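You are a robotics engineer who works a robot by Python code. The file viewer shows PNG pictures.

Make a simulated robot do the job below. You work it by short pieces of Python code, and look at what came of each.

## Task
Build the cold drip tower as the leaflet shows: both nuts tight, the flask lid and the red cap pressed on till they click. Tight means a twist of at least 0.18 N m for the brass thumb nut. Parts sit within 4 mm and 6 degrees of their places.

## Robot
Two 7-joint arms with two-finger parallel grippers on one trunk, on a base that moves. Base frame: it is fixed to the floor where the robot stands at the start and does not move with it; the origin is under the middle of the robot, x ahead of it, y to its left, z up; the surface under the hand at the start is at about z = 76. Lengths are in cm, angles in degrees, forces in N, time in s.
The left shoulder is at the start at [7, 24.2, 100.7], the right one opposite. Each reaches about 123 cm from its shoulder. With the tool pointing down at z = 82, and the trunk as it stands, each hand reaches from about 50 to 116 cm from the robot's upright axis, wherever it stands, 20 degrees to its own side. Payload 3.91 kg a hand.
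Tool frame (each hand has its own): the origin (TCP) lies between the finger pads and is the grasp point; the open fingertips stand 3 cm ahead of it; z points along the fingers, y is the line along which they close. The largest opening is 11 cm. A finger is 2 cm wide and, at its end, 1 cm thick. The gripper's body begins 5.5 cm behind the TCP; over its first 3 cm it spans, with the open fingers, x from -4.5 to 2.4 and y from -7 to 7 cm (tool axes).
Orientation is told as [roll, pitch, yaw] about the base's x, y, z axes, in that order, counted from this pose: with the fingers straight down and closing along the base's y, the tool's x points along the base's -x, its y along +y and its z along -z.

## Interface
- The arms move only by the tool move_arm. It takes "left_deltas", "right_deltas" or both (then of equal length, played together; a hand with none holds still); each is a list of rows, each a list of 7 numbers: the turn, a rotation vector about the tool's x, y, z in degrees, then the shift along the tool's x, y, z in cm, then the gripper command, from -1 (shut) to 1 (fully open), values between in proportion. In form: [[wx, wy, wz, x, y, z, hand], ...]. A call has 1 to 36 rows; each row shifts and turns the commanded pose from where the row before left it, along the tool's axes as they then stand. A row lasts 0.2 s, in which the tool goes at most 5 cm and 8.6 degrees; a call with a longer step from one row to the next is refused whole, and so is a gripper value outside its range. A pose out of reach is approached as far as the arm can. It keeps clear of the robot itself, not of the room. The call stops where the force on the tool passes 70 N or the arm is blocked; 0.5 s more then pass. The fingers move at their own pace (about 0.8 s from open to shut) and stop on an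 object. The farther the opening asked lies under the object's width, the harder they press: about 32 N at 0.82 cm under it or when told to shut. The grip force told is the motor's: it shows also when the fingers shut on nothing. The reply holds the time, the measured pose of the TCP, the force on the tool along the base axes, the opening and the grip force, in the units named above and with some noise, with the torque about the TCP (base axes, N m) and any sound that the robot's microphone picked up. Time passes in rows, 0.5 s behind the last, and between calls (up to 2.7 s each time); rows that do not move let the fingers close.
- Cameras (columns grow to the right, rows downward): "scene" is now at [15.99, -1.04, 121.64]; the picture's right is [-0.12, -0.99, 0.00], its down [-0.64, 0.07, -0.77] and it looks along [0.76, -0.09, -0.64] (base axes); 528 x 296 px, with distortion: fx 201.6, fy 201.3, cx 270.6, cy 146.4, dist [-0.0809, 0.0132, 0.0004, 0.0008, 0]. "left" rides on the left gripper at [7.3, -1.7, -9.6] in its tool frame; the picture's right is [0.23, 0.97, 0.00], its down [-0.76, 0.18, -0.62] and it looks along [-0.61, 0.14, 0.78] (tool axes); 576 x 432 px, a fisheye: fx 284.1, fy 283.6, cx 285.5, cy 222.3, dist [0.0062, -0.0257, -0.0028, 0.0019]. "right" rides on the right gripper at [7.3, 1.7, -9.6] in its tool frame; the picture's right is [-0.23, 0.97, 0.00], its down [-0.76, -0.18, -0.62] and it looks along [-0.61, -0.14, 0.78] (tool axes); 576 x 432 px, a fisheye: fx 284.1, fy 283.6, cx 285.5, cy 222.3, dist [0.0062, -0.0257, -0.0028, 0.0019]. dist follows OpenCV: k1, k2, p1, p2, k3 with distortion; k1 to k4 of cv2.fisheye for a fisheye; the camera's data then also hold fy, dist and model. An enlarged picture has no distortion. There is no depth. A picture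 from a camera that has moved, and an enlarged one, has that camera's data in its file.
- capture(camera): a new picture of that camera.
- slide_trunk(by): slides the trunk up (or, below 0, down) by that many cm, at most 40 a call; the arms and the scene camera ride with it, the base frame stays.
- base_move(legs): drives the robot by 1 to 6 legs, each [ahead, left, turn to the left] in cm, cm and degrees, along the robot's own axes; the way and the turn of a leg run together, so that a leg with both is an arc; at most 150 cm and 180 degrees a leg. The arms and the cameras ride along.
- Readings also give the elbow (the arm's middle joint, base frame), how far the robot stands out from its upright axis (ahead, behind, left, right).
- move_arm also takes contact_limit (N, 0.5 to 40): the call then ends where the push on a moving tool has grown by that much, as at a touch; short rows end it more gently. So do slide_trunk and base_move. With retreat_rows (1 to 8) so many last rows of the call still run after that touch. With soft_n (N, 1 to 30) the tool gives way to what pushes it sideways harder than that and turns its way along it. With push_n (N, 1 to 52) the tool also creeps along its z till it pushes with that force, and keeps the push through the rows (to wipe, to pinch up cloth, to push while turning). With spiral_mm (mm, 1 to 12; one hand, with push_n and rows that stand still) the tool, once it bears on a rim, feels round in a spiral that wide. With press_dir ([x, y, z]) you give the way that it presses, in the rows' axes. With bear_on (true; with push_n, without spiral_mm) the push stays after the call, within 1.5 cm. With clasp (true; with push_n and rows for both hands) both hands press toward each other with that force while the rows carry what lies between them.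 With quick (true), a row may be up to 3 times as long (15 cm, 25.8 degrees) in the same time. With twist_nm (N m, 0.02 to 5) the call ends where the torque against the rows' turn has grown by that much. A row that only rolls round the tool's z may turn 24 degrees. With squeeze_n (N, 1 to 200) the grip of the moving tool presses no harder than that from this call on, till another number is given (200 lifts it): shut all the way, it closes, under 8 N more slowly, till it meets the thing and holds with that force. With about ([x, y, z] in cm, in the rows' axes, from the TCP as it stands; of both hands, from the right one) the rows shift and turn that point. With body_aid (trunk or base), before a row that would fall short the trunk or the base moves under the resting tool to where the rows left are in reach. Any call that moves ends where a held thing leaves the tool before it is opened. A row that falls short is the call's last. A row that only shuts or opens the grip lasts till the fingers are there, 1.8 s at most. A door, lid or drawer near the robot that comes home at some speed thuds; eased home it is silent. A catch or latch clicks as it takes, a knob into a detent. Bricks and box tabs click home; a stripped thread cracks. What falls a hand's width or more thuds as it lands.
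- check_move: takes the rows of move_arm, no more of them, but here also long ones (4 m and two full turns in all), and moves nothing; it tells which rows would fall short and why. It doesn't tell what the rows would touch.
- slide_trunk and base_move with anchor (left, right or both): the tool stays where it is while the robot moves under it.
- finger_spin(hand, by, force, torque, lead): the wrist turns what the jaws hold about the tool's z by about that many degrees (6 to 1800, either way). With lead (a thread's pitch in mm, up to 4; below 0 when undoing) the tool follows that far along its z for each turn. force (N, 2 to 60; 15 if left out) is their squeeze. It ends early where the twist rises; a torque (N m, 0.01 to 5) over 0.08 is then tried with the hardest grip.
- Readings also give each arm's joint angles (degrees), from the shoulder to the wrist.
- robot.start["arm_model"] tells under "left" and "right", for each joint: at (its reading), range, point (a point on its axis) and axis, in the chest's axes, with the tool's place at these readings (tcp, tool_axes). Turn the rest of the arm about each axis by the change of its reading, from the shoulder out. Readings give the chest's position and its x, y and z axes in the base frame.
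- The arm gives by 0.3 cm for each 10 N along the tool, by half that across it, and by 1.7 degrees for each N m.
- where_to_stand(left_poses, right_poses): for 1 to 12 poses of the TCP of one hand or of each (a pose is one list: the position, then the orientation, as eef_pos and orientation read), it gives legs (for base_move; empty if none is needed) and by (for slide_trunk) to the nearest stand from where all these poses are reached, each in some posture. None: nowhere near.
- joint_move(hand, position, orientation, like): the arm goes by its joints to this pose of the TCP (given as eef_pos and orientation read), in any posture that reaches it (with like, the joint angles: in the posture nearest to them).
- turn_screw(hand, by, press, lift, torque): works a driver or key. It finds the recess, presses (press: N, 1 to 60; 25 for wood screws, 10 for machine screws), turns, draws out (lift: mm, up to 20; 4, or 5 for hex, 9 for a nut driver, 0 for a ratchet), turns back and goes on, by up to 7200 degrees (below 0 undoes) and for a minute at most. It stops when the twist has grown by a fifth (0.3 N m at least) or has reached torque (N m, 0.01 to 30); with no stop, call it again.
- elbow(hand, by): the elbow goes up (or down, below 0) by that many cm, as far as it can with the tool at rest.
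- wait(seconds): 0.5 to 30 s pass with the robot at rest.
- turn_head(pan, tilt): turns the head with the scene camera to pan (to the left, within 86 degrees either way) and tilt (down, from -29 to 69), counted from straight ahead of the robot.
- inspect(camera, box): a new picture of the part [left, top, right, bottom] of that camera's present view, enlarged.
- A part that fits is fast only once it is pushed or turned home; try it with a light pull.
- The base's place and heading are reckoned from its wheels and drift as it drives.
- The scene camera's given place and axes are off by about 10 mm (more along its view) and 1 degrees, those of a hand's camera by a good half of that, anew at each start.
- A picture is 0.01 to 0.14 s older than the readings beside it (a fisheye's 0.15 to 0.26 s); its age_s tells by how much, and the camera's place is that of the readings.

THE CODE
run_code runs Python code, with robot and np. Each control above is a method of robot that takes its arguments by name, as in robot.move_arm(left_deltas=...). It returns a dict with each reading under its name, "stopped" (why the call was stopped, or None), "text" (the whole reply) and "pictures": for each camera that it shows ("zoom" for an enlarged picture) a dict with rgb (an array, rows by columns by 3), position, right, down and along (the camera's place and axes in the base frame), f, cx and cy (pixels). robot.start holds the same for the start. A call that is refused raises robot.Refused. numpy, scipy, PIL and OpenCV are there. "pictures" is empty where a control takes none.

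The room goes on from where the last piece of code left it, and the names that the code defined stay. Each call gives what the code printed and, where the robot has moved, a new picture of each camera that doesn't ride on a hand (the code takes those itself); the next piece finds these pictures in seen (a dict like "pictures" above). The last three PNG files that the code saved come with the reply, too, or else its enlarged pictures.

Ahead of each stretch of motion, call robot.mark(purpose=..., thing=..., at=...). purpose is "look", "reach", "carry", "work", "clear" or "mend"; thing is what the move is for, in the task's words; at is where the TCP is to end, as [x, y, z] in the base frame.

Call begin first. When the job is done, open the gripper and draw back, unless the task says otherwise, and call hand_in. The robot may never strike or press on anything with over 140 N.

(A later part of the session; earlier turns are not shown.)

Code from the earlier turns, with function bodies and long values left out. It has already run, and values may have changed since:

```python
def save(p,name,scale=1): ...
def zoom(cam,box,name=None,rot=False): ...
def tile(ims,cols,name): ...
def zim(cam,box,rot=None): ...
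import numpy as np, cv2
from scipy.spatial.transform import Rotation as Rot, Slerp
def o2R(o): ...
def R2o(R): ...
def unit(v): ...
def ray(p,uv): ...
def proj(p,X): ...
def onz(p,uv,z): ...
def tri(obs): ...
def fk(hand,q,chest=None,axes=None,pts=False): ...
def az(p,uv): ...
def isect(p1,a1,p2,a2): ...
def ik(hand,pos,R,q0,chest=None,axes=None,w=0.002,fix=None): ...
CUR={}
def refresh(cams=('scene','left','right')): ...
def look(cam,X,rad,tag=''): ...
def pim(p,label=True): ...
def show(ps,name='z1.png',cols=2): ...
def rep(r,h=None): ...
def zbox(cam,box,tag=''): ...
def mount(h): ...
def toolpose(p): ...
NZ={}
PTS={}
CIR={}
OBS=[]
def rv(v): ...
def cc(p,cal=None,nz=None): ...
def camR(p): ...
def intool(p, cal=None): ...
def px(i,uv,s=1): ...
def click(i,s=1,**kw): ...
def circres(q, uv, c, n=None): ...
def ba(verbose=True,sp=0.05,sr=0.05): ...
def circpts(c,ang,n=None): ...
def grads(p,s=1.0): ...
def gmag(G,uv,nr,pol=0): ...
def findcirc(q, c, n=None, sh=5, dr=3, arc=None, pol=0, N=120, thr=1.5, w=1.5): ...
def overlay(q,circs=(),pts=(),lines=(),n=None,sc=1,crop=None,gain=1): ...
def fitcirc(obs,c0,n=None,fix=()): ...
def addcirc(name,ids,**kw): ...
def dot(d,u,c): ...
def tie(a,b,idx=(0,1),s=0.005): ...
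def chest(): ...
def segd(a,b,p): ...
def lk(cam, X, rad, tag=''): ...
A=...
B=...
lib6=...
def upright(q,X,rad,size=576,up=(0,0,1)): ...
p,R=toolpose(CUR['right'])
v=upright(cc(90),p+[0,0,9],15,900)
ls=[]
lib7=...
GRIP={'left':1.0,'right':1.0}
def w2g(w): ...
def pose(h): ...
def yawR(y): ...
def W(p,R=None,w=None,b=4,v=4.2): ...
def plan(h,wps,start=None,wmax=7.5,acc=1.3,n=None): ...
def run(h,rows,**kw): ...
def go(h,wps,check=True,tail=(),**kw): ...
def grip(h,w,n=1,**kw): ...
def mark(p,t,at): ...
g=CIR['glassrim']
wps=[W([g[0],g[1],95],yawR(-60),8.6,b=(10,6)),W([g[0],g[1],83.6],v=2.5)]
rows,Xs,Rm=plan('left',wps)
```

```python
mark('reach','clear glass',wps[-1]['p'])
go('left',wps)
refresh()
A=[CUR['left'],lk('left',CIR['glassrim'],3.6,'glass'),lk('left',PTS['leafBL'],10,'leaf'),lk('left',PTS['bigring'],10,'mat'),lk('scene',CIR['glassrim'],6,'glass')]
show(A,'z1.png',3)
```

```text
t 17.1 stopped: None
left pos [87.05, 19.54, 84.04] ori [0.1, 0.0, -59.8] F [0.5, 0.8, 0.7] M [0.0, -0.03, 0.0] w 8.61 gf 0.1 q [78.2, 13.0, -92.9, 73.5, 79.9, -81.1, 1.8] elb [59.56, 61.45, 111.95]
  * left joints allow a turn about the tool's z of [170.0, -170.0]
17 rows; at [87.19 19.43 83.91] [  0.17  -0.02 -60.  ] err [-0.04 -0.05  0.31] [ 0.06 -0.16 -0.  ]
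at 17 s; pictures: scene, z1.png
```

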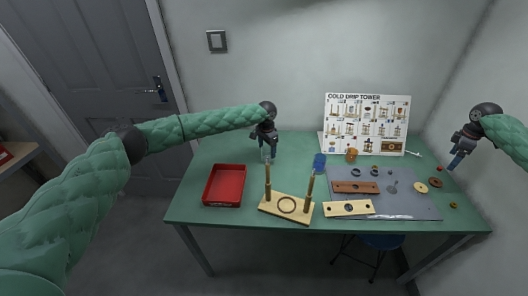

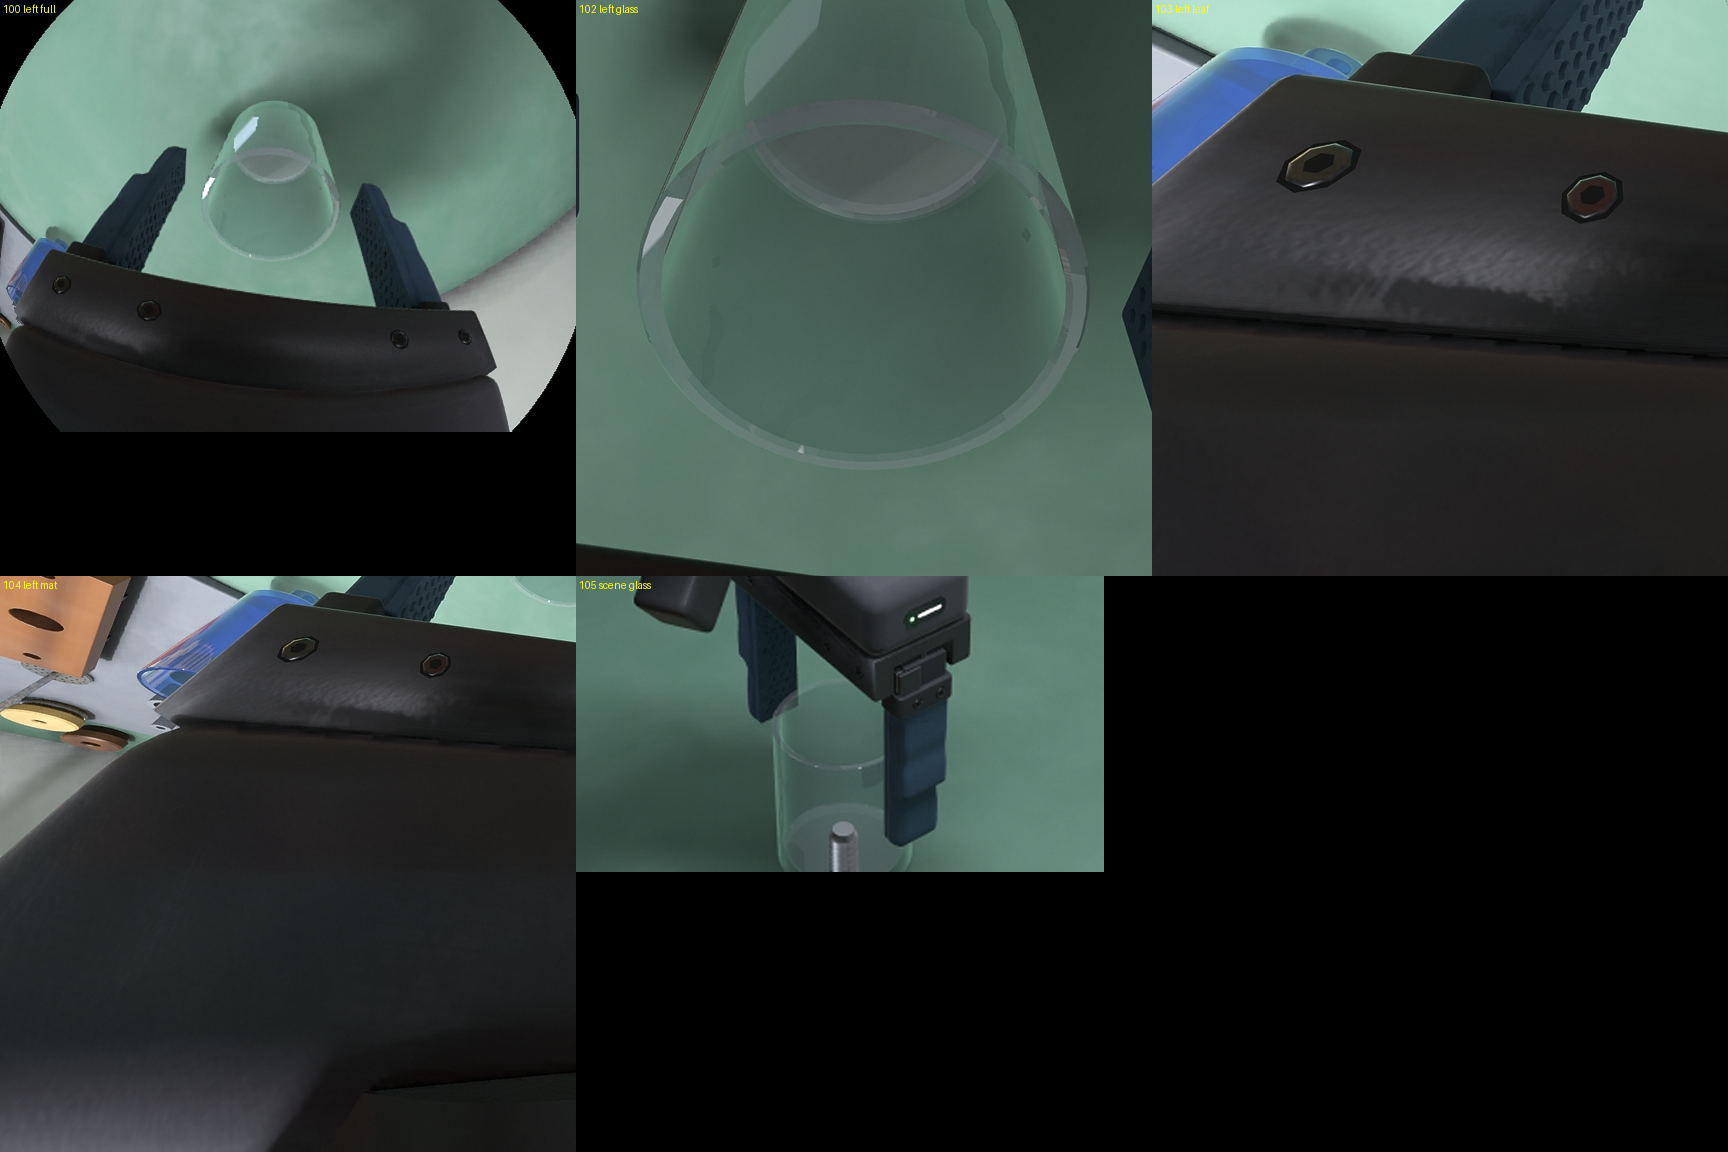

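```python
ims=addcirc('glassrim',[102],thr=0.6,sh=8,dr=4,w=2)
click(104,topC=(36,620),topL=(32,656),llid=(42,720),blid=(92,744)); 
OBS[:]=[o for o in OBS if not(o[0]==104 and o[2]=='topL')]; click(104,topR=(32,656))
click(105,studL=(843,828))
ba(['glassrim','ringo'])
p,R=pose('left'); print('glass in tool',R.T@(CIR['glassrim'][:3]-p))
print(fitcirc([(intool(102),[o for o in OBS if o[0]==102][0][3])],[0,0,1,2.88],fix=(3,)))
mark('reach','clear glass',p)
r=grip('left',0,squeeze_n=14)
refresh()
z=lk('left',CIR['glassrim'],3.6,'glass'); p2,R2=pose('left'); print(p2,R2o(R2))
uv=findcirc(intool(z),[0,0,0.9,2.88],sh=10,dr=4,thr=.6,w=2); c,e=fitcirc([(intool(z),uv)],[0,0,1,2.88],fix=(3,)); print(c,e)
show(ims+[overlay(intool(z),[],[uv])])
```

```text
rms 0.65 prior rms 0.85
  big (102, 'circ', 'glassrim') 3.8 [-0.51 -0.41]
  big (105, 'pt', 'studL') 27.2 [-26.99   3.72]
scene [ 0.88 -0.69 -0.25 -0.61  0.04  0.13] +- [0.07 0.08 0.12 0.05 0.05 0.04]
left [0.54 0.07 0.93 0.36 0.1  0.56] +- [0.02 0.03 0.1  0.04 0.05 0.05]
right [ 0.37 -0.16  0.18  0.09 -0.18  0.04] +- [0.02 0.03 0.11 0.06 0.05 0.04]
odo [-0.1  -0.81 -0.08] +- [0.04 0.05 0.03]
fing [ 0.96 -0.    3.  ] +- [0.01 0.04 0.03]
glassrim [87.19 19.43 83.1   2.88] [0.05 0.03 0.09 0.01]
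ringo [58.89 15.19 78.44  3.71] [0.06 0.04 0.09 0.01]
glass in tool [-0.   -0.    0.81]
(array([-0.04, -0.02,  0.84,  2.88]), [0.91])
t 19.3 stopped: None
left pos [87.1, 19.53, 84.08] ori [-0.3, 0.1, -60.0] F [0.0, 0.4, 1.7] M [-0.08, 0.02, 0.03] w 5.72 gf 13.1 q [78.0, 13.0, -92.6, 73.2, 80.3, -81.3, 1.4] elb [59.44, 61.46, 111.68]
  * left_mean force [-0.02, 0.03, 0.31]
  * right_mean force [0.03, 0.07, -0.1]
  * left joints allow a turn about the tool's z of [170.0, -170.0]
[87.13 19.58 83.96] [ -0.39   0.12 -59.93]
[-0.09 -0.03  0.78  2.88] [0.73]
at 19 s; pictures: scene, z1.png
```

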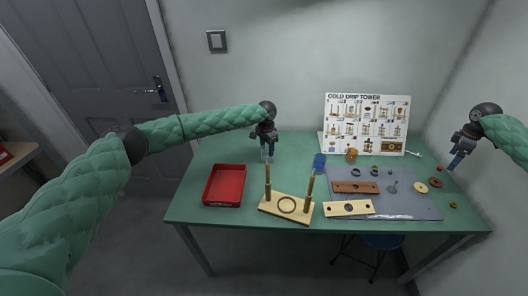

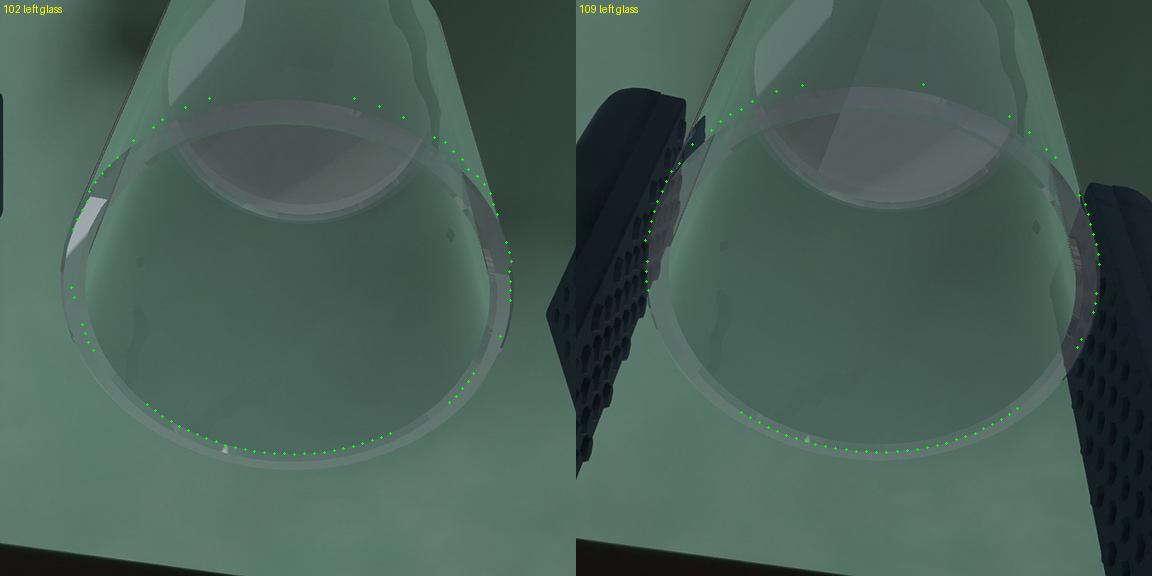

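```python
def click(i,s=1,T=None,**kw):
    for n,uv in kw.items():
        OBS[:]=[o for o in OBS if not(o[0]==i and o[1]=='pt' and o[2]==n)]
        OBS.append((i,'pt',n,px(i,uv,s) if T is None else np.array(uv,float)%T))
click(105,T=576,studL=(843,828))
def seed(q,pts,c0,n=None,fix=(3,)): return fitcirc([(q,np.array(pts,float))],c0,n,fix)[0]
q=intool(102); c=seed(q,[(62,275),(285,100),(512,275),(290,470),(120,155),(452,155)],[0,0,1,2.88]); print(c)
uv=findcirc(q,c,sh=3,dr=2,thr=.5,pol=-1); print(fitcirc([(q,uv)],c,fix=(3,)))
OBS[:]=[o for o in OBS if o[0]!=102]; OBS.append((102,'circ','glassrim',uv)); ims=[overlay(q,[],[uv])]
ba(['glassrim','ringo','ringb'])
q=intool(109); uv=findcirc(q,c,sh=8,dr=2,thr=.5,pol=-1); cg,e=fitcirc([(q,uv)],np.r_[c[:3],CIR['glassrim'][3]],fix=(3,)); print(cg,e); ims+=[overlay(q,[],[uv])]
show(ims)
print(NZ[('left',5)])
```

```text
[-0.02 -0.05  0.47  2.88]
(array([-0.13, -0.04,  0.57,  2.88]), [0.3])
rms 0.27 prior rms 0.63
scene [ 0.95 -0.78 -0.22 -0.56  0.08  0.17] +- [0.07 0.08 0.12 0.04 0.05 0.04]
left [0.56 0.05 0.93 0.32 0.03 0.52] +- [0.02 0.03 0.1  0.04 0.05 0.05]
right [ 0.37 -0.17  0.16  0.07 -0.19  0.07] +- [0.02 0.03 0.11 0.06 0.05 0.04]
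odo [-0.12 -0.75 -0.08] +- [0.04 0.05 0.03]
fing [ 0.96 -0.    3.  ] +- [0.01 0.04 0.03]
glassrim [87.16 19.38 83.24  2.88] [0.05 0.03 0.09 0.01]
ringb [58.93 15.17 77.98  3.7 ] [0.06 0.04 0.09 0.01]
ringo [58.93 15.17 78.55  3.7 ] [0.06 0.03 0.09 0.01]
[-0.09 -0.05  0.58  2.88] [0.52]
[ 0.01 -0.14  0.03  0.02  0.01 -0.02]
at 19 s; pictures: z1.png
```

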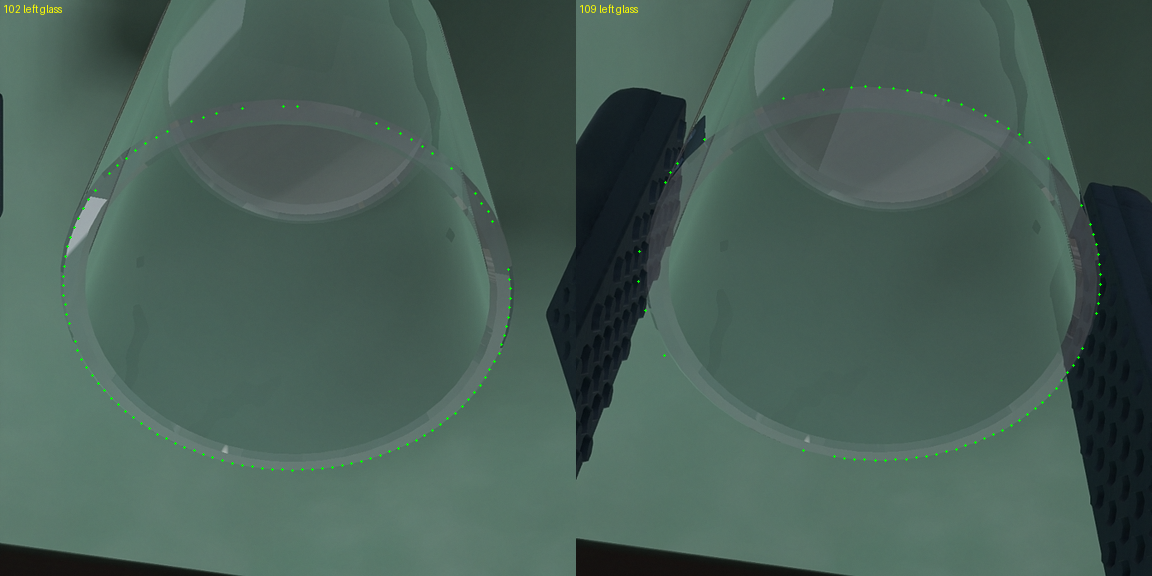

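```python
OBS[:]=[o for o in OBS if o[0]!=102]
ba(['ringo','ringb'])
C=CIR['ringo'][:2].copy(); p,R=pose('left')
wps=[W([p[0]-2,p[1]-.3,98],yawR(-64),b=(9,12)),W([C[0],C[1],99],yawR(-82.5),b=(8,4)),W([C[0],C[1],87.2],v=2.5)]
mark('carry','clear glass',[C[0],C[1],85.5])
go('left',wps)
refresh()
A=[CUR['left'],lk('left',CIR['ringo'],4.6,'ring'),lk('left',CIR['shL'],2,'shL'),lk('left',CIR['shR'],2.5,'shR'),lk('scene',[*C,80],6,'ring'),lk('scene',[*C,92],14,'hand')]
show(A,'z1.png',3)
```

```text
rms 0.27 prior rms 0.53
scene [ 0.93 -0.7  -0.14 -0.57  0.06  0.14] +- [0.07 0.08 0.14 0.05 0.05 0.04]
left [0.54 0.05 1.06 0.36 0.07 0.54] +- [0.02 0.03 0.14 0.04 0.05 0.05]
right [ 0.36 -0.18  0.3   0.1  -0.16  0.05] +- [0.02 0.03 0.14 0.06 0.05 0.04]
odo [-0.13 -0.76 -0.05] +- [0.04 0.05 0.03]
fing [ 0.95 -0.05  3.  ] +- [0.01 0.06 0.03]
ringb [58.94 15.22 77.83  3.7 ] [0.08 0.04 0.12 0.01]
ringo [58.94 15.22 78.39  3.7 ] [0.08 0.04 0.12 0.01]
t 23.0 stopped: None
left pos [58.8, 15.3, 87.05] ori [0.5, 0.1, -82.4] F [-0.4, 0.2, -0.6] M [0.01, 0.04, -0.02] w 5.72 gf 12.7 q [79.0, 17.0, -97.0, 111.0, 75.5, -84.3, 13.0] elb [58.95, 65.5, 112.46]
  * left joints allow a turn about the tool's z of [180.0, -170.0]
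16 rows; at [58.71 15.21 87.01] [  0.55   0.09 -82.58] err [-0.23 -0.01 -0.19] [ 0.16 -0.53 -0.08]
at 23 s; pictures: scene, z1.png
```

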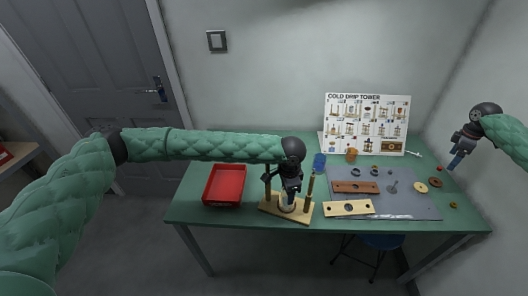

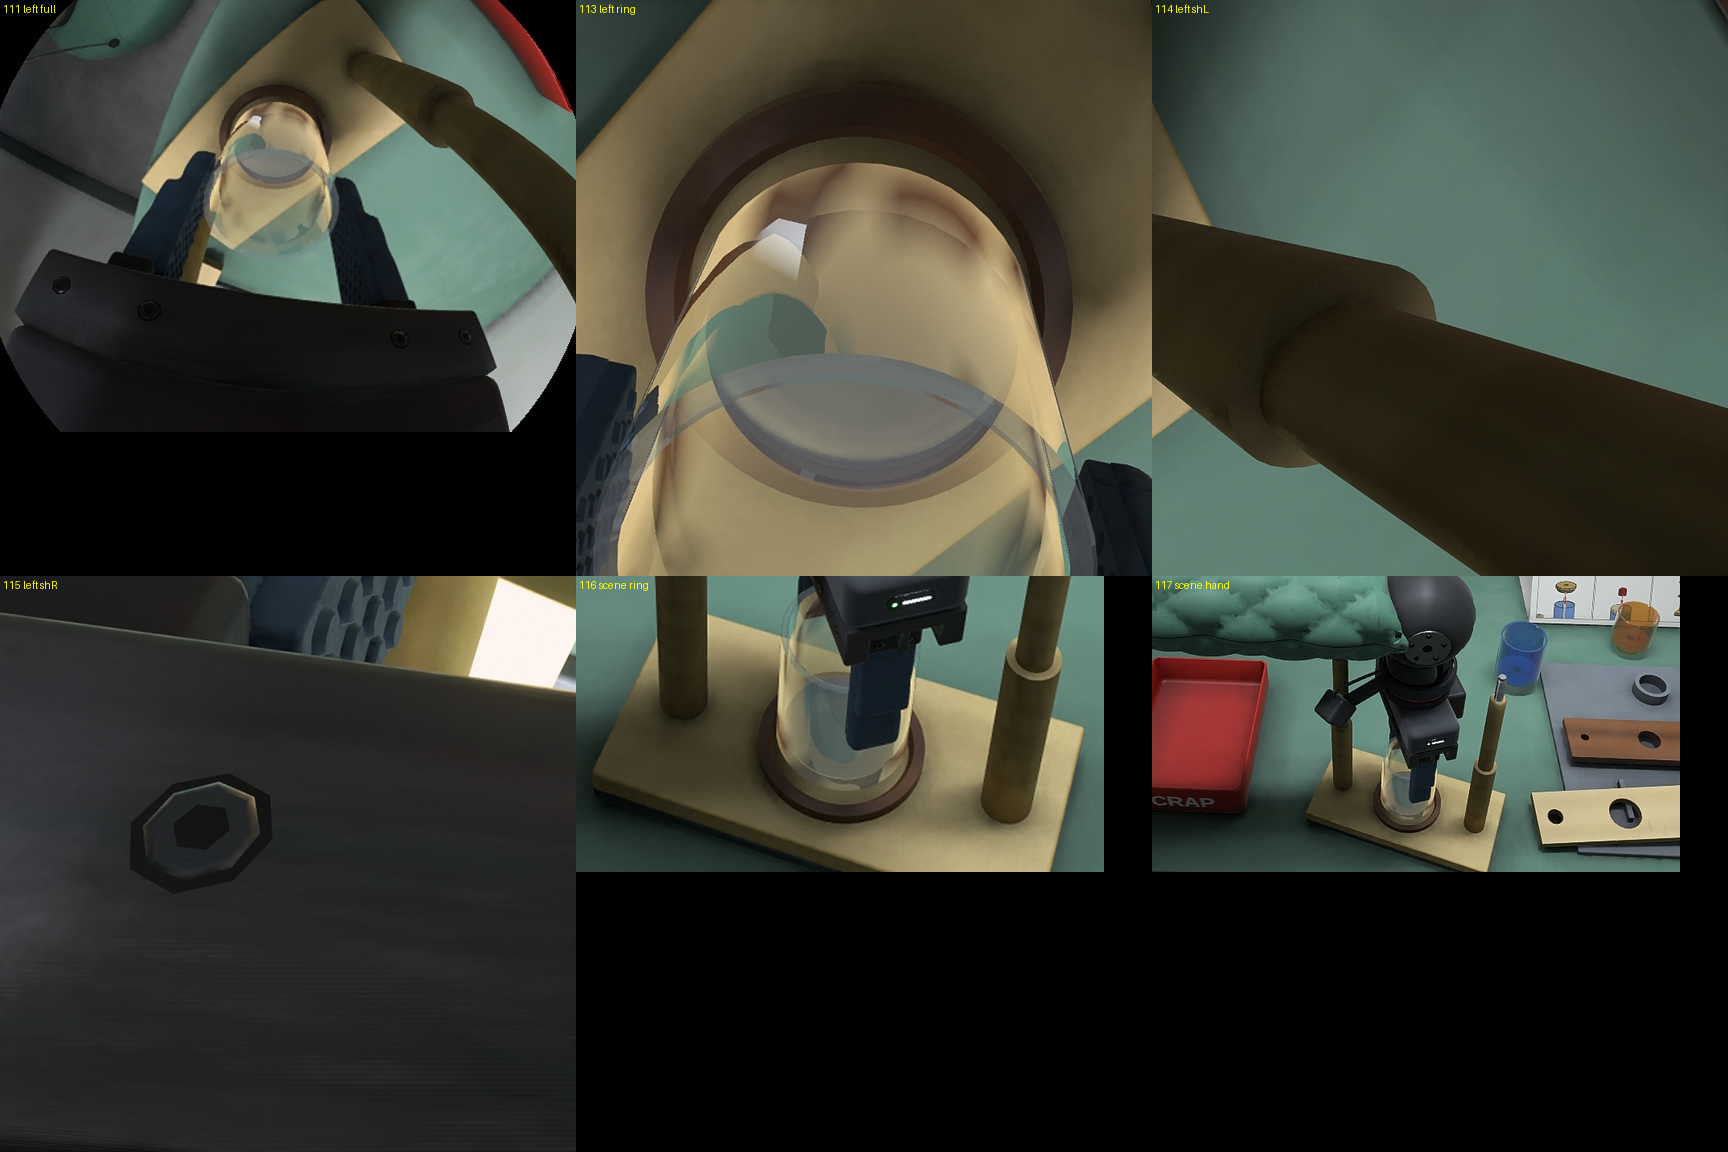

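```python
ims=addcirc('ringb',[113,116],arc=(0,55),pol=1,sh=8,dr=2)
ims+=addcirc('ringo',[113],arc=[(85,15),(-85,15),(180,40)],pol=1,sh=8,dr=2)
ims+=addcirc('shR',[116],arc=(0,110),sh=3,dr=1)
click(116,T=576,baseBR=(1084,728),baseFL=(591,775)); click(117,T=576,studR=(1503,678),topL=(1585,737),midL=(1555,816),bigring=(1651,685))
ba(['ringo','ringb','shL','shR'])
p,R=pose('left'); c0=np.r_[p+R@[-.05,-.04,7.6],2.86]
ob=[(cc(i),findcirc(cc(i),c0,arc=(0,60),sh=8,dr=1,pol=-1)) for i in (113,116)]
c,e=fitcirc(ob,c0); print('foot',c,e,'in tool',R.T@(c[:3]-p))
ims+=[overlay(q,[],[uv]) for q,uv in ob]
show(ims,'z1.png',3); print(NZ[('left',7)],NZ[('scene',7)])
```

```text
rms 0.28 prior rms 0.53
scene [ 0.96 -0.75 -0.3  -0.57  0.05  0.14] +- [0.06 0.07 0.09 0.04 0.05 0.04]
left [0.55 0.07 0.9  0.36 0.08 0.54] +- [0.02 0.03 0.09 0.04 0.05 0.05]
right [ 0.36 -0.16  0.13  0.09 -0.16  0.04] +- [0.02 0.03 0.09 0.06 0.05 0.04]
odo [-0.13 -0.78 -0.05] +- [0.04 0.05 0.03]
fing [0.96 0.01 3.  ] +- [0.01 0.03 0.03]
ringb [58.84 15.19 77.99  3.71] [0.04 0.03 0.08 0.01]
ringo [58.84 15.19 78.54  3.71] [0.04 0.03 0.08 0.01]
shL [62.32 21.85 88.26  1.1 ] [0.04 0.03 0.08 0.  ]
shR [55.37  8.54 88.26  1.1 ] [0.04 0.04 0.08 0.  ]
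foot [58.87 15.14 79.16  2.87] [0.17, 0.4] in tool [-0.1   0.07  7.85]
[ 0.04 -0.04  0.03  0.    0.02  0.01] [-0.01  0.01 -0.    0.   -0.    0.  ]
at 23 s; pictures: z1.png
```

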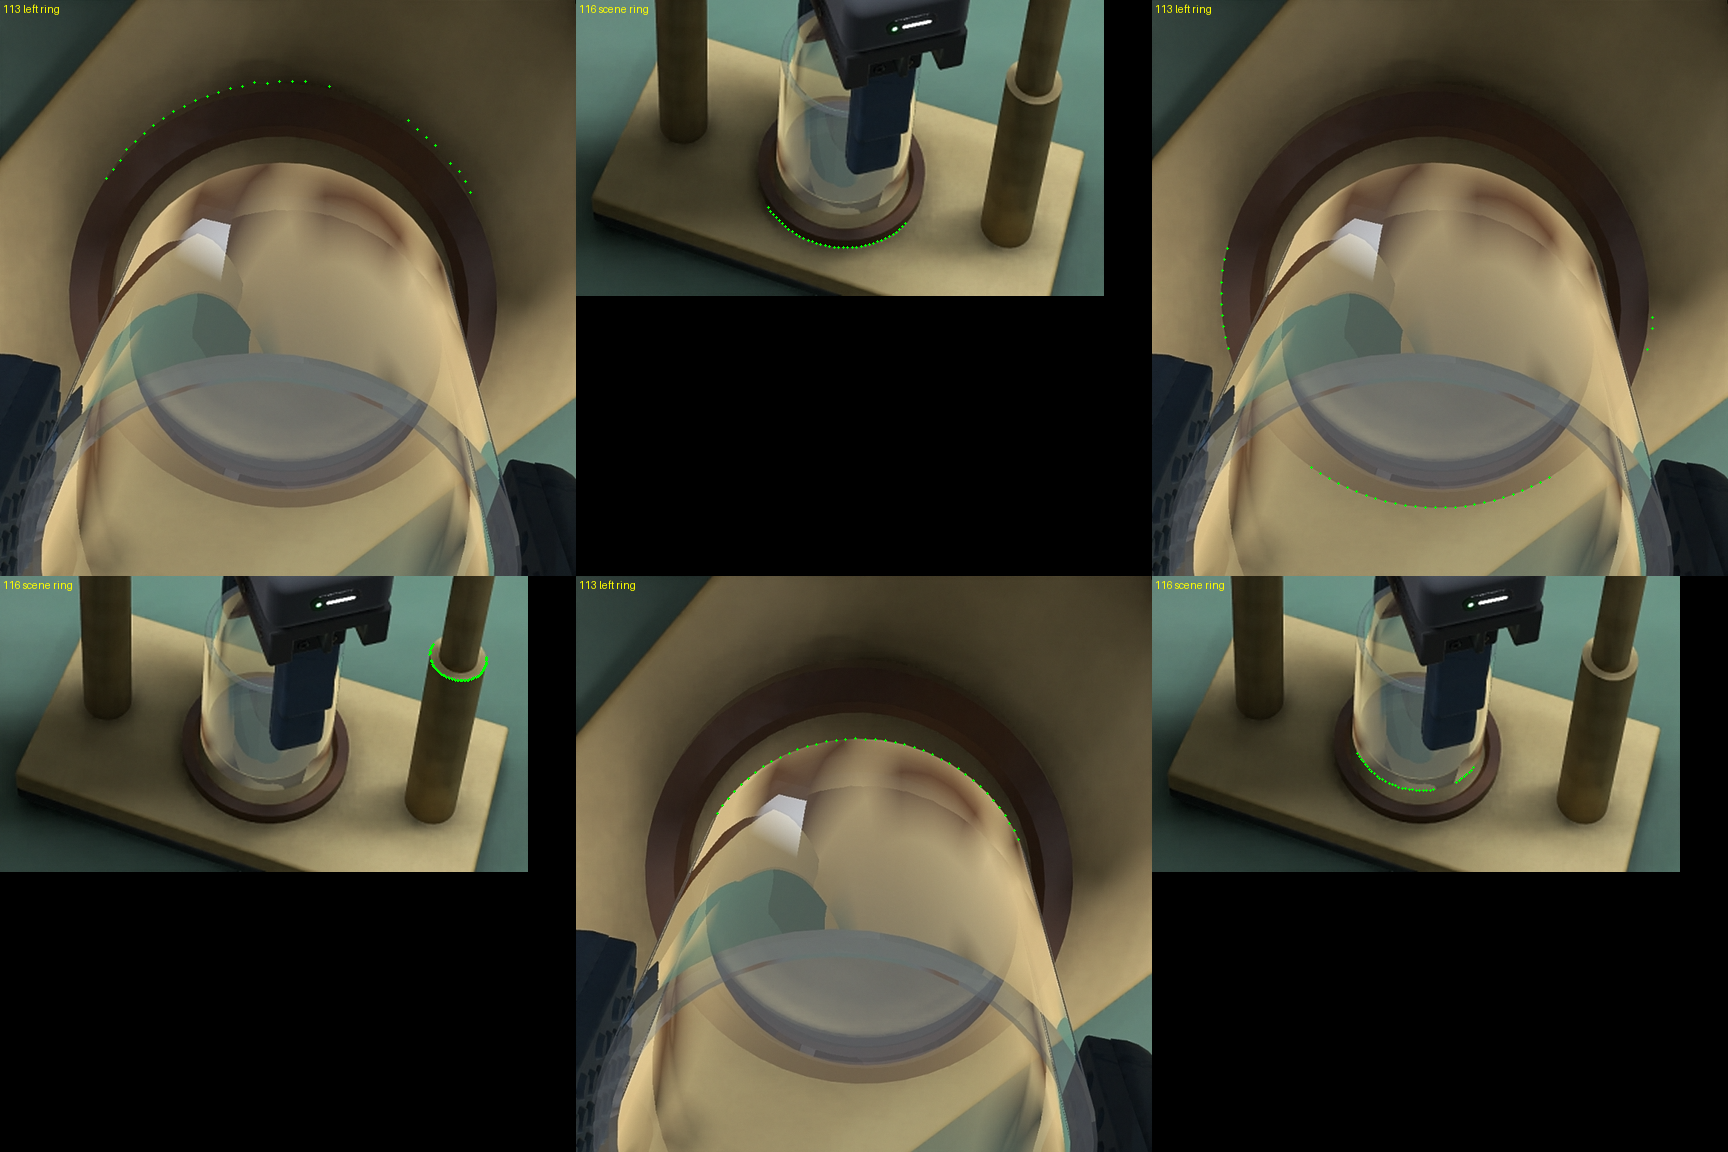

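```python
def rows_rel(h,steps,R=None):
    R=pose(h)[1] if R is None else R; out=[]
    for d,n in steps: out+=[[0,0,0,*map(float,R.T@np.array(d,float)/n),GRIP[h]]]*n
    return out
def rel(h,steps,**kw):
    r=run(h,rows_rel(h,steps),**kw); p,R=pose(h); print('at',p,R2o(R)); return r
r=rel('left',[([-.03,.05,-.3],1),([0,0,-.6],2),([0,0,-.5],5)],contact_limit=4)
refresh()
A=[lk('left',CIR['ringo'],4.6,'ring'),lk('scene',[*C,80],5,'ring')]; show(A)
```

```text
t 24.4 stopped: stopped in row 5 (left hand): the force on the tool changed by as much as was asked; the commanded pose now lies on the row's line, as far along as the tool got
left pos [58.86, 15.42, 86.16] ori [0.5, 0.2, -82.4] F [0.2, -0.2, -1.8] M [0.02, 0.0, 0.0] w 5.72 gf 13.3 q [78.5, 17.1, -97.3, 110.7, 74.9, -84.0, 12.8] elb [58.53, 65.62, 111.89]
  * left joints allow a turn about the tool's z of [180.0, -170.0]
  * stopped in row 5 (left hand) the force on the tool changed by as much as was asked; the commanded pose now lies on the row's line, as far along as the tool got
at [58.78 15.35 86.1 ] [  0.42   0.15 -82.54]
at 24 s; pictures: scene, z1.png
```

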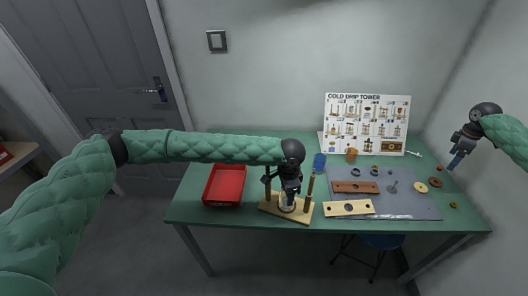

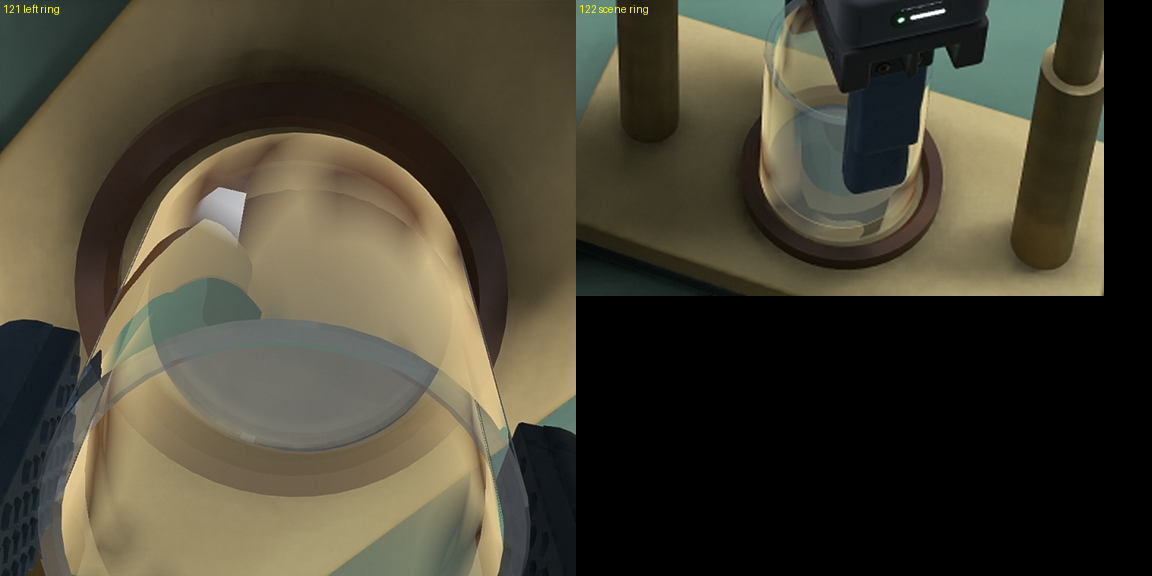

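```python
def mfit(ids,c0,fix=(),n=None,it=1,ims=None,**kw):
    c=np.array(c0,float); qs=[i if isinstance(i,dict) and '_Rc' in i else cc(i) for i in ids]
    for k in range(it):
        ob=[(q,findcirc(q,c,n=n,**kw)) for q in qs]; ob=[o for o in ob if len(o[1])>5]
        c,e=fitcirc(ob,c,n=n,fix=fix)
    if ims is not None: ims+=[overlay(q,[],[uv]) for q,uv in ob]
    print('  fit',c,e,[len(o[1]) for o in ob]); return c
p,R=pose('left'); ims=[]
c=mfit([121,122],np.r_[p+R@[-.1,.07,7.85],2.87],arc=(0,60),sh=4,dr=1,pol=-1,ims=ims)
c=mfit([121,122],CIR['ringo'],arc=[(85,25),(-85,25),(180,40)],sh=4,dr=1,pol=1,ims=ims)
show(ims)
```

```text
fit [58.92 15.14 78.07  2.93] [0.13, 0.26] [39, 40]
  fit [58.76 15.2  78.6   3.68] [0.23, 1.21] [60, 32]
at 24 s; pictures: z1.png
```

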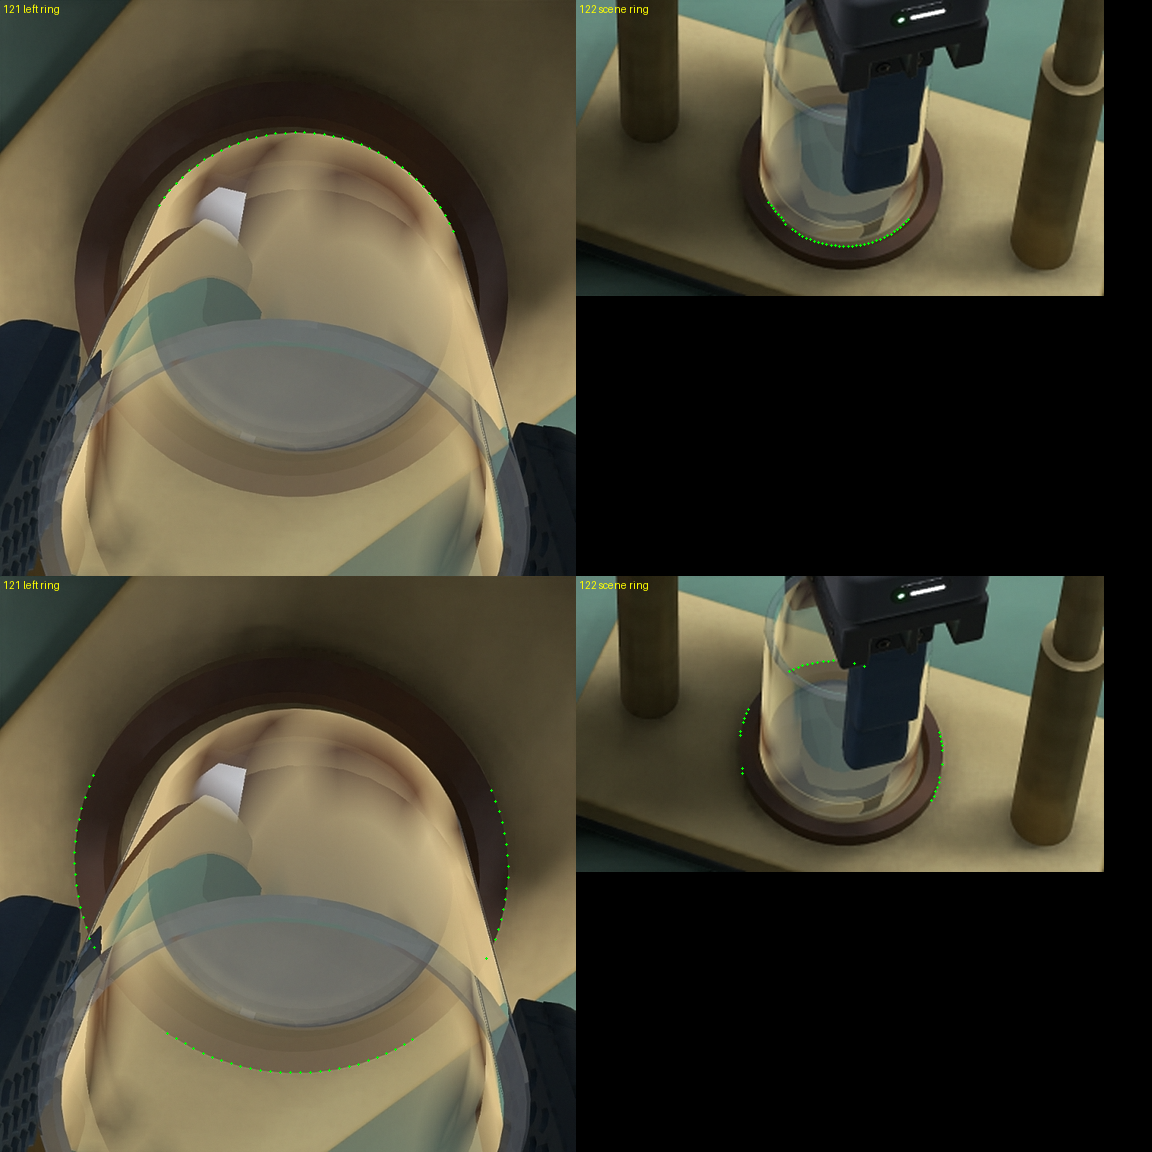

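```python
C=CIR['ringo'][:2].copy()
def campose(h,cpos,aim):
    d=unit(np.array(aim)-cpos); rt=unit(np.cross([0,0,1],d)); dn=np.cross(d,rt); m,M=mount(h)
    R=np.stack([rt,dn,d],1)@M.T; return np.array(cpos)-R@m,R
a=np.radians(98); OBSP,OBSR=campose('left',np.r_[C+34*np.array([np.cos(a),np.sin(a)]),110],[*C,104]); print(OBSP,R2o(OBSR))
p,R=pose('left')
mark('clear','clear glass',OBSP)
GRIP['left']=w2g(7.6)
rows,Xs,Rm=plan('left',[W([p[0],p[1],101],b=(4,8),v=3.5),W([p[0]-2,p[1]+11,108],w=9,b=5),W(OBSP,OBSR,w=11)])
print(Xs)
```

```text
[ 55.77  37.01 107.76] [ 11.35 -40.12 -99.31]
[[ 58.78  15.35  86.1 ]
 [ 58.78  15.35  87.06]
 [ 58.78  15.35  89.19]
 [ 58.78  15.35  92.35]
 [ 58.78  15.35  95.66]
 [ 58.72  15.68  98.93]
 [ 58.4   17.46 101.76]
 [ 57.85  20.46 104.25]
 [ 57.25  23.83 106.27]
 [ 56.8   26.97 107.42]
 [ 56.59  28.61 107.74]
 [ 56.41  30.3  107.88]
 [ 56.24  32.04 107.87]
 [ 56.08  33.73 107.84]
 [ 55.95  35.08 107.81]
 [ 55.86  36.08 107.78]
 [ 55.79  36.72 107.77]
 [ 55.77  37.01 107.76]]
at 24 s; pictures: none, as the robot has not moved
```

```python
rows,Xs,Rm=plan('left',[W([p[0],p[1],104],b=(5,6),v=3.5),W([p[0]-4,p[1]+10,108.5],w=9,b=5),W(OBSP,OBSR,w=11)])
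print(Xs[4:12])
rows=[[0,0,0,0,0,0,w2g(7.6)]]+rows
print(robot.check_move(left_deltas=rows)['text'])
r=run('left',rows); print(pose('left')[0],R2o(pose('left')[1]))
refresh()
A=[CUR['left'],lk('left',[*C,82],6,'glass'),lk('left',PTS['studL'],3,'studL'),lk('left',PTS['studR'],3,'studR'),lk('left',CIR['shL'],3,'shL'),lk('left',CIR['shR'],3,'shR')]
show(A,'z1.png',3)
B=[lk('scene',[*C,82],6,'glass'),lk('scene',PTS['studL'],3,'studL'),lk('scene',PTS['studR'],3,'studR')]; show(B,'z2.png')
```

```text
[[ 58.78  15.35  95.97]
 [ 58.78  15.35  99.36]
 [ 58.45  16.17 102.6 ]
 [ 57.5   18.55 105.24]
 [ 56.15  21.98 106.96]
 [ 55.3   25.65 107.96]
 [ 55.14  27.5  108.18]
 [ 55.14  29.4  108.22]]
every row is in reach
t 29.5 stopped: None
left pos [55.7, 37.0, 107.66] ori [11.2, -40.0, -99.0] F [1.2, 0.2, 0.2] M [0.0, -0.04, 0.01] w 10.9 gf 0.1 q [72.6, 57.3, -71.3, 135.7, 90.1, -58.1, -19.2] elb [38.05, 96.84, 114.55]
  * left joints allow a turn about the tool's z of [150.0, -190.0]
[ 55.69  36.84 107.73] [ 11.07 -39.97 -99.07]
at 30 s; pictures: scene, z1.png, z2.png
```

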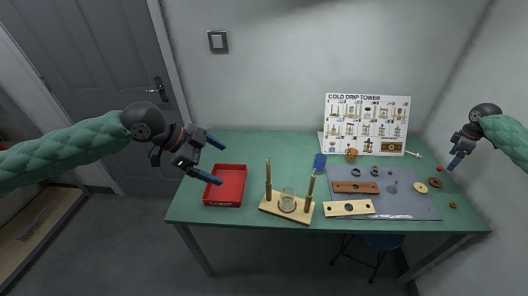

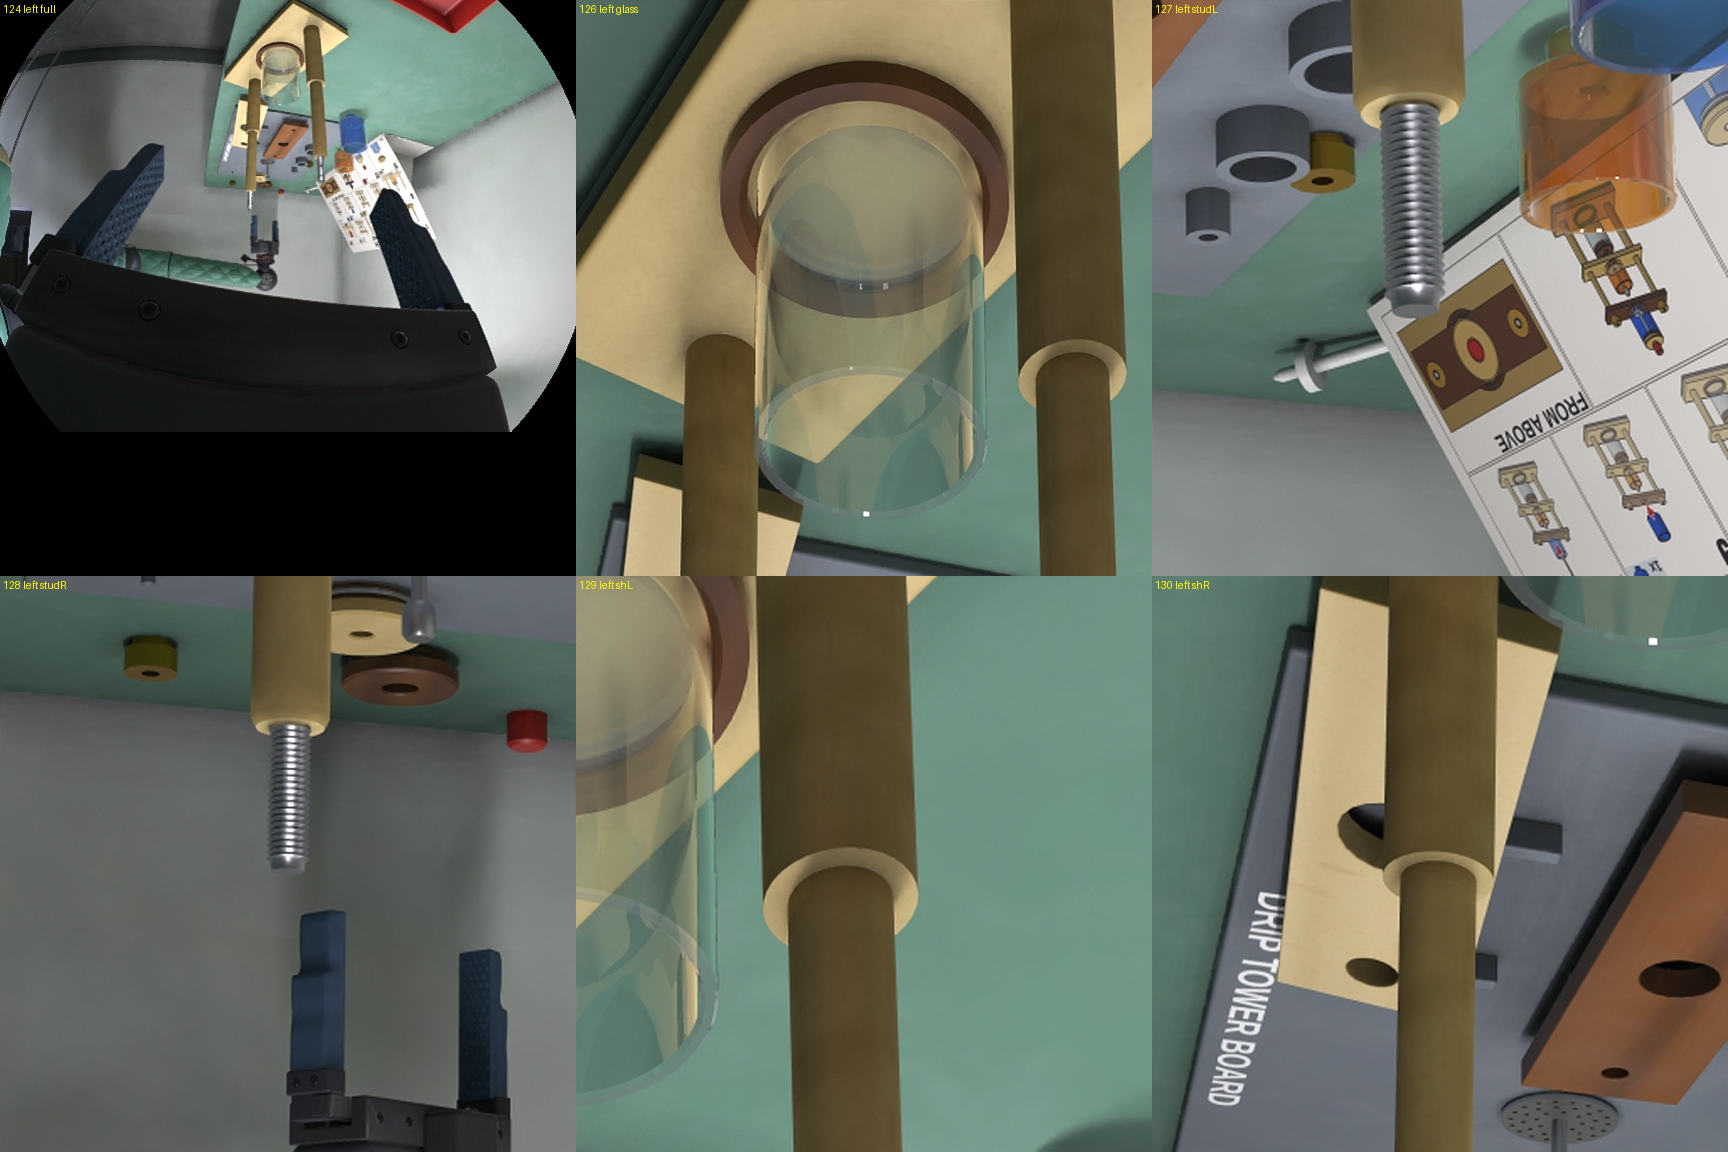

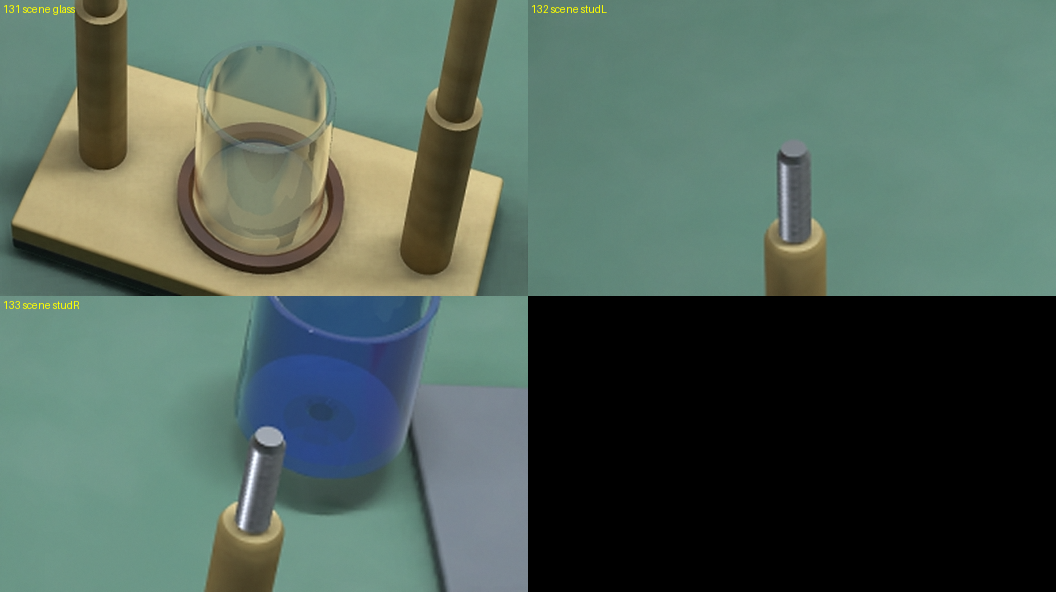

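```python
click(127,studL=(1416,309),socket=(1209,237),nut2=(1323,181),leafN=(1436,376),rodtip=(1275,378))
click(128,studR=(288,869),nut1=(151,673),blid=(400,688),llid=(361,634),cap=(527,746),filt=(420,638))
click(130,midR=(1372,972),topC=(1679,979),topR=(1615,1073));click(126,baseBR=(818,464))
click(132,studL=(793,148));click(133,studR=(269,436));click(131,baseBR=(503,177),baseFL=(11,226))
ims=addcirc('shL',[129,131],arc=(0,110),sh=6,dr=1)+addcirc('shR',[130,131],arc=(0,100),sh=6,dr=1)+addcirc('ringb',[126,131],arc=(0,75),pol=1,sh=6,dr=1)
b=PTS['blid']; q=cc(93); print(np.linalg.norm(onz(q,[(108,275),(469,275),(288,86),(100,275),(478,275),(223,287),(354,287),(231,287)],b[2])-b,axis=1))
CIR['blidtop']=seed(q,[(108,275),(469,275),(288,86),(290,461)],np.r_[b,2.9],fix=(2,))
ims+=addcirc('blidtop',[93,23,39],sh=4,dr=2,pol=-1)
ba()
print({k:v for k,v in NZ.items() if k[1]>=7})
g=mfit([126,131],[*C,85.2,2.9],sh=6,dr=2,thr=.6,ims=ims)
show(ims,'z1.png',4)
q=cc(128); b=CIR['blidtop']
v=upright(q,b[:3],4.5,800); overlay(v,[np.r_[b[:2],b[2]-k,3.1] for k in (.1,.7)]+[np.r_[b[:2],b[2]-1.2,2.55]],gain=1.8).save('z2.png')
```

```text
[2.75 2.77 2.76 2.87 2.9  1.   1.01 0.87]
rms 0.49 prior rms 0.61
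  big (127, 'pt', 'studL') 16.1 [16.02 -1.18]
  big (128, 'pt', 'studR') 3.5 [2.15 2.7 ]
  big (126, 'pt', 'baseBR') 3.9 [ 2.04 -3.36]
  big (129, 'circ', 'shL') 9.3 [-4.11  0.15]
  big (126, 'circ', 'ringb') 7.4 [3.77 4.08]
scene [ 0.96 -0.73 -0.36 -0.51  0.04  0.21] +- [0.06 0.06 0.07 0.04 0.04 0.04]
left [0.53 0.09 0.83 0.38 0.14 0.57] +- [0.02 0.02 0.05 0.03 0.04 0.04]
right [ 0.34 -0.15  0.07  0.08 -0.1   0.06] +- [0.02 0.03 0.06 0.06 0.05 0.04]
odo [-0.09 -0.71 -0.09] +- [0.04 0.05 0.03]
fing [0.96 0.04 2.99] +- [0.01 0.02 0.03]
baseBL [67.8  21.76 77.95] [0.04 0.04 0.06]
baseBR [58.62  4.08 77.95] [0.04 0.04 0.06]
baseFL [59.02 26.36 77.94] [0.04 0.04 0.06]
baseFR [49.74  8.7  77.95] [0.06 0.09 0.08]
bigring [ 71.9  -19.13  78.31] [0.04 0.04 0.06]
blid [ 61.49 -53.09  77.38] [0.05 0.04 0.06]
cap [ 68.97 -61.89  77.41] [0.06 0.05 0.06]
filt [ 60.71 -30.46  82.57] [0.05 0.04 0.07]
leafBL [87.34 -8.18 76.42] [0.05 0.05 0.06]
leafBR [ 80.04 -49.57  76.42] [0.05 0.04 0.06]
leafN [ 82.76 -47.13  80.27] [0.05 0.04 0.06]
leafTL [102.21 -10.81 102.32] [0.07 0.05 0.07]
llid [ 59.1  -43.04  78.14] [0.05 0.05 0.06]
matBL [79.01 -6.86 76.85] [0.05 0.05 0.1 ]
midC [54.39 -7.78 78.31] [0.04 0.05 0.06]
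midL [55.17 -0.36 77.99] [0.05 0.05 0.07]
midR [ 53.65 -15.28  78.69] [0.04 0.05 0.06]
nut1 [ 49.46 -52.1   77.4 ] [0.06 0.04 0.06]
nut2 [ 73.1  -28.97  78.26] [0.05 0.04 0.06]
rodtip [ 77.18 -57.81  77.47] [0.06 0.05 0.07]
socket [ 69.66 -34.99  78.47] [0.05 0.04 0.06]
studL [ 62.33  21.89 100.84] [0.03 0.03 0.05]
studR [ 55.31   8.59 100.84] [0.03 0.03 0.05]
topC [ 63.27 -14.56  78.69] [0.04 0.04 0.06]
topL [64.6  -7.18 78.65] [0.04 0.04 0.06]
topR [ 61.99 -21.97  78.64] [0.04 0.04 0.05]
blidtop [ 61.5  -53.1   77.35   2.76] [0.05 0.04 0.06 0.  ]
glassrim [87.09 19.46 83.34  2.88] [0.04 0.03 0.05 0.01]
ringb [58.82 15.24 78.12  3.71] [0.03 0.03 0.05 0.01]
ringo [58.82 15.24 78.65  3.71] [0.03 0.03 0.05 0.01]
shL [62.34 21.89 88.35  1.09] [0.03 0.03 0.05 0.  ]
shR [55.31  8.59 88.36  1.09] [0.03 0.03 0.05 0.  ]
{('left', 7): array([ 0.03, -0.02, -0.01, -0.  ,  0.02,  0.01]), ('scene', 7): array([-0.01,  0.01,  0.  ,  0.01,  0.  ,  0.01]), ('left', 9): array([-0.05, -0.08,  0.02, -0.04,  0.04, -0.02]), ('scene', 9): array([-0.01,  0.02,  0.  ,  0.02,  0.01,  0.04])}
  fit [58.86 15.44 85.53  2.82] [0.74, 1.49] [72, 71]
at 30 s; pictures: z2.png
```

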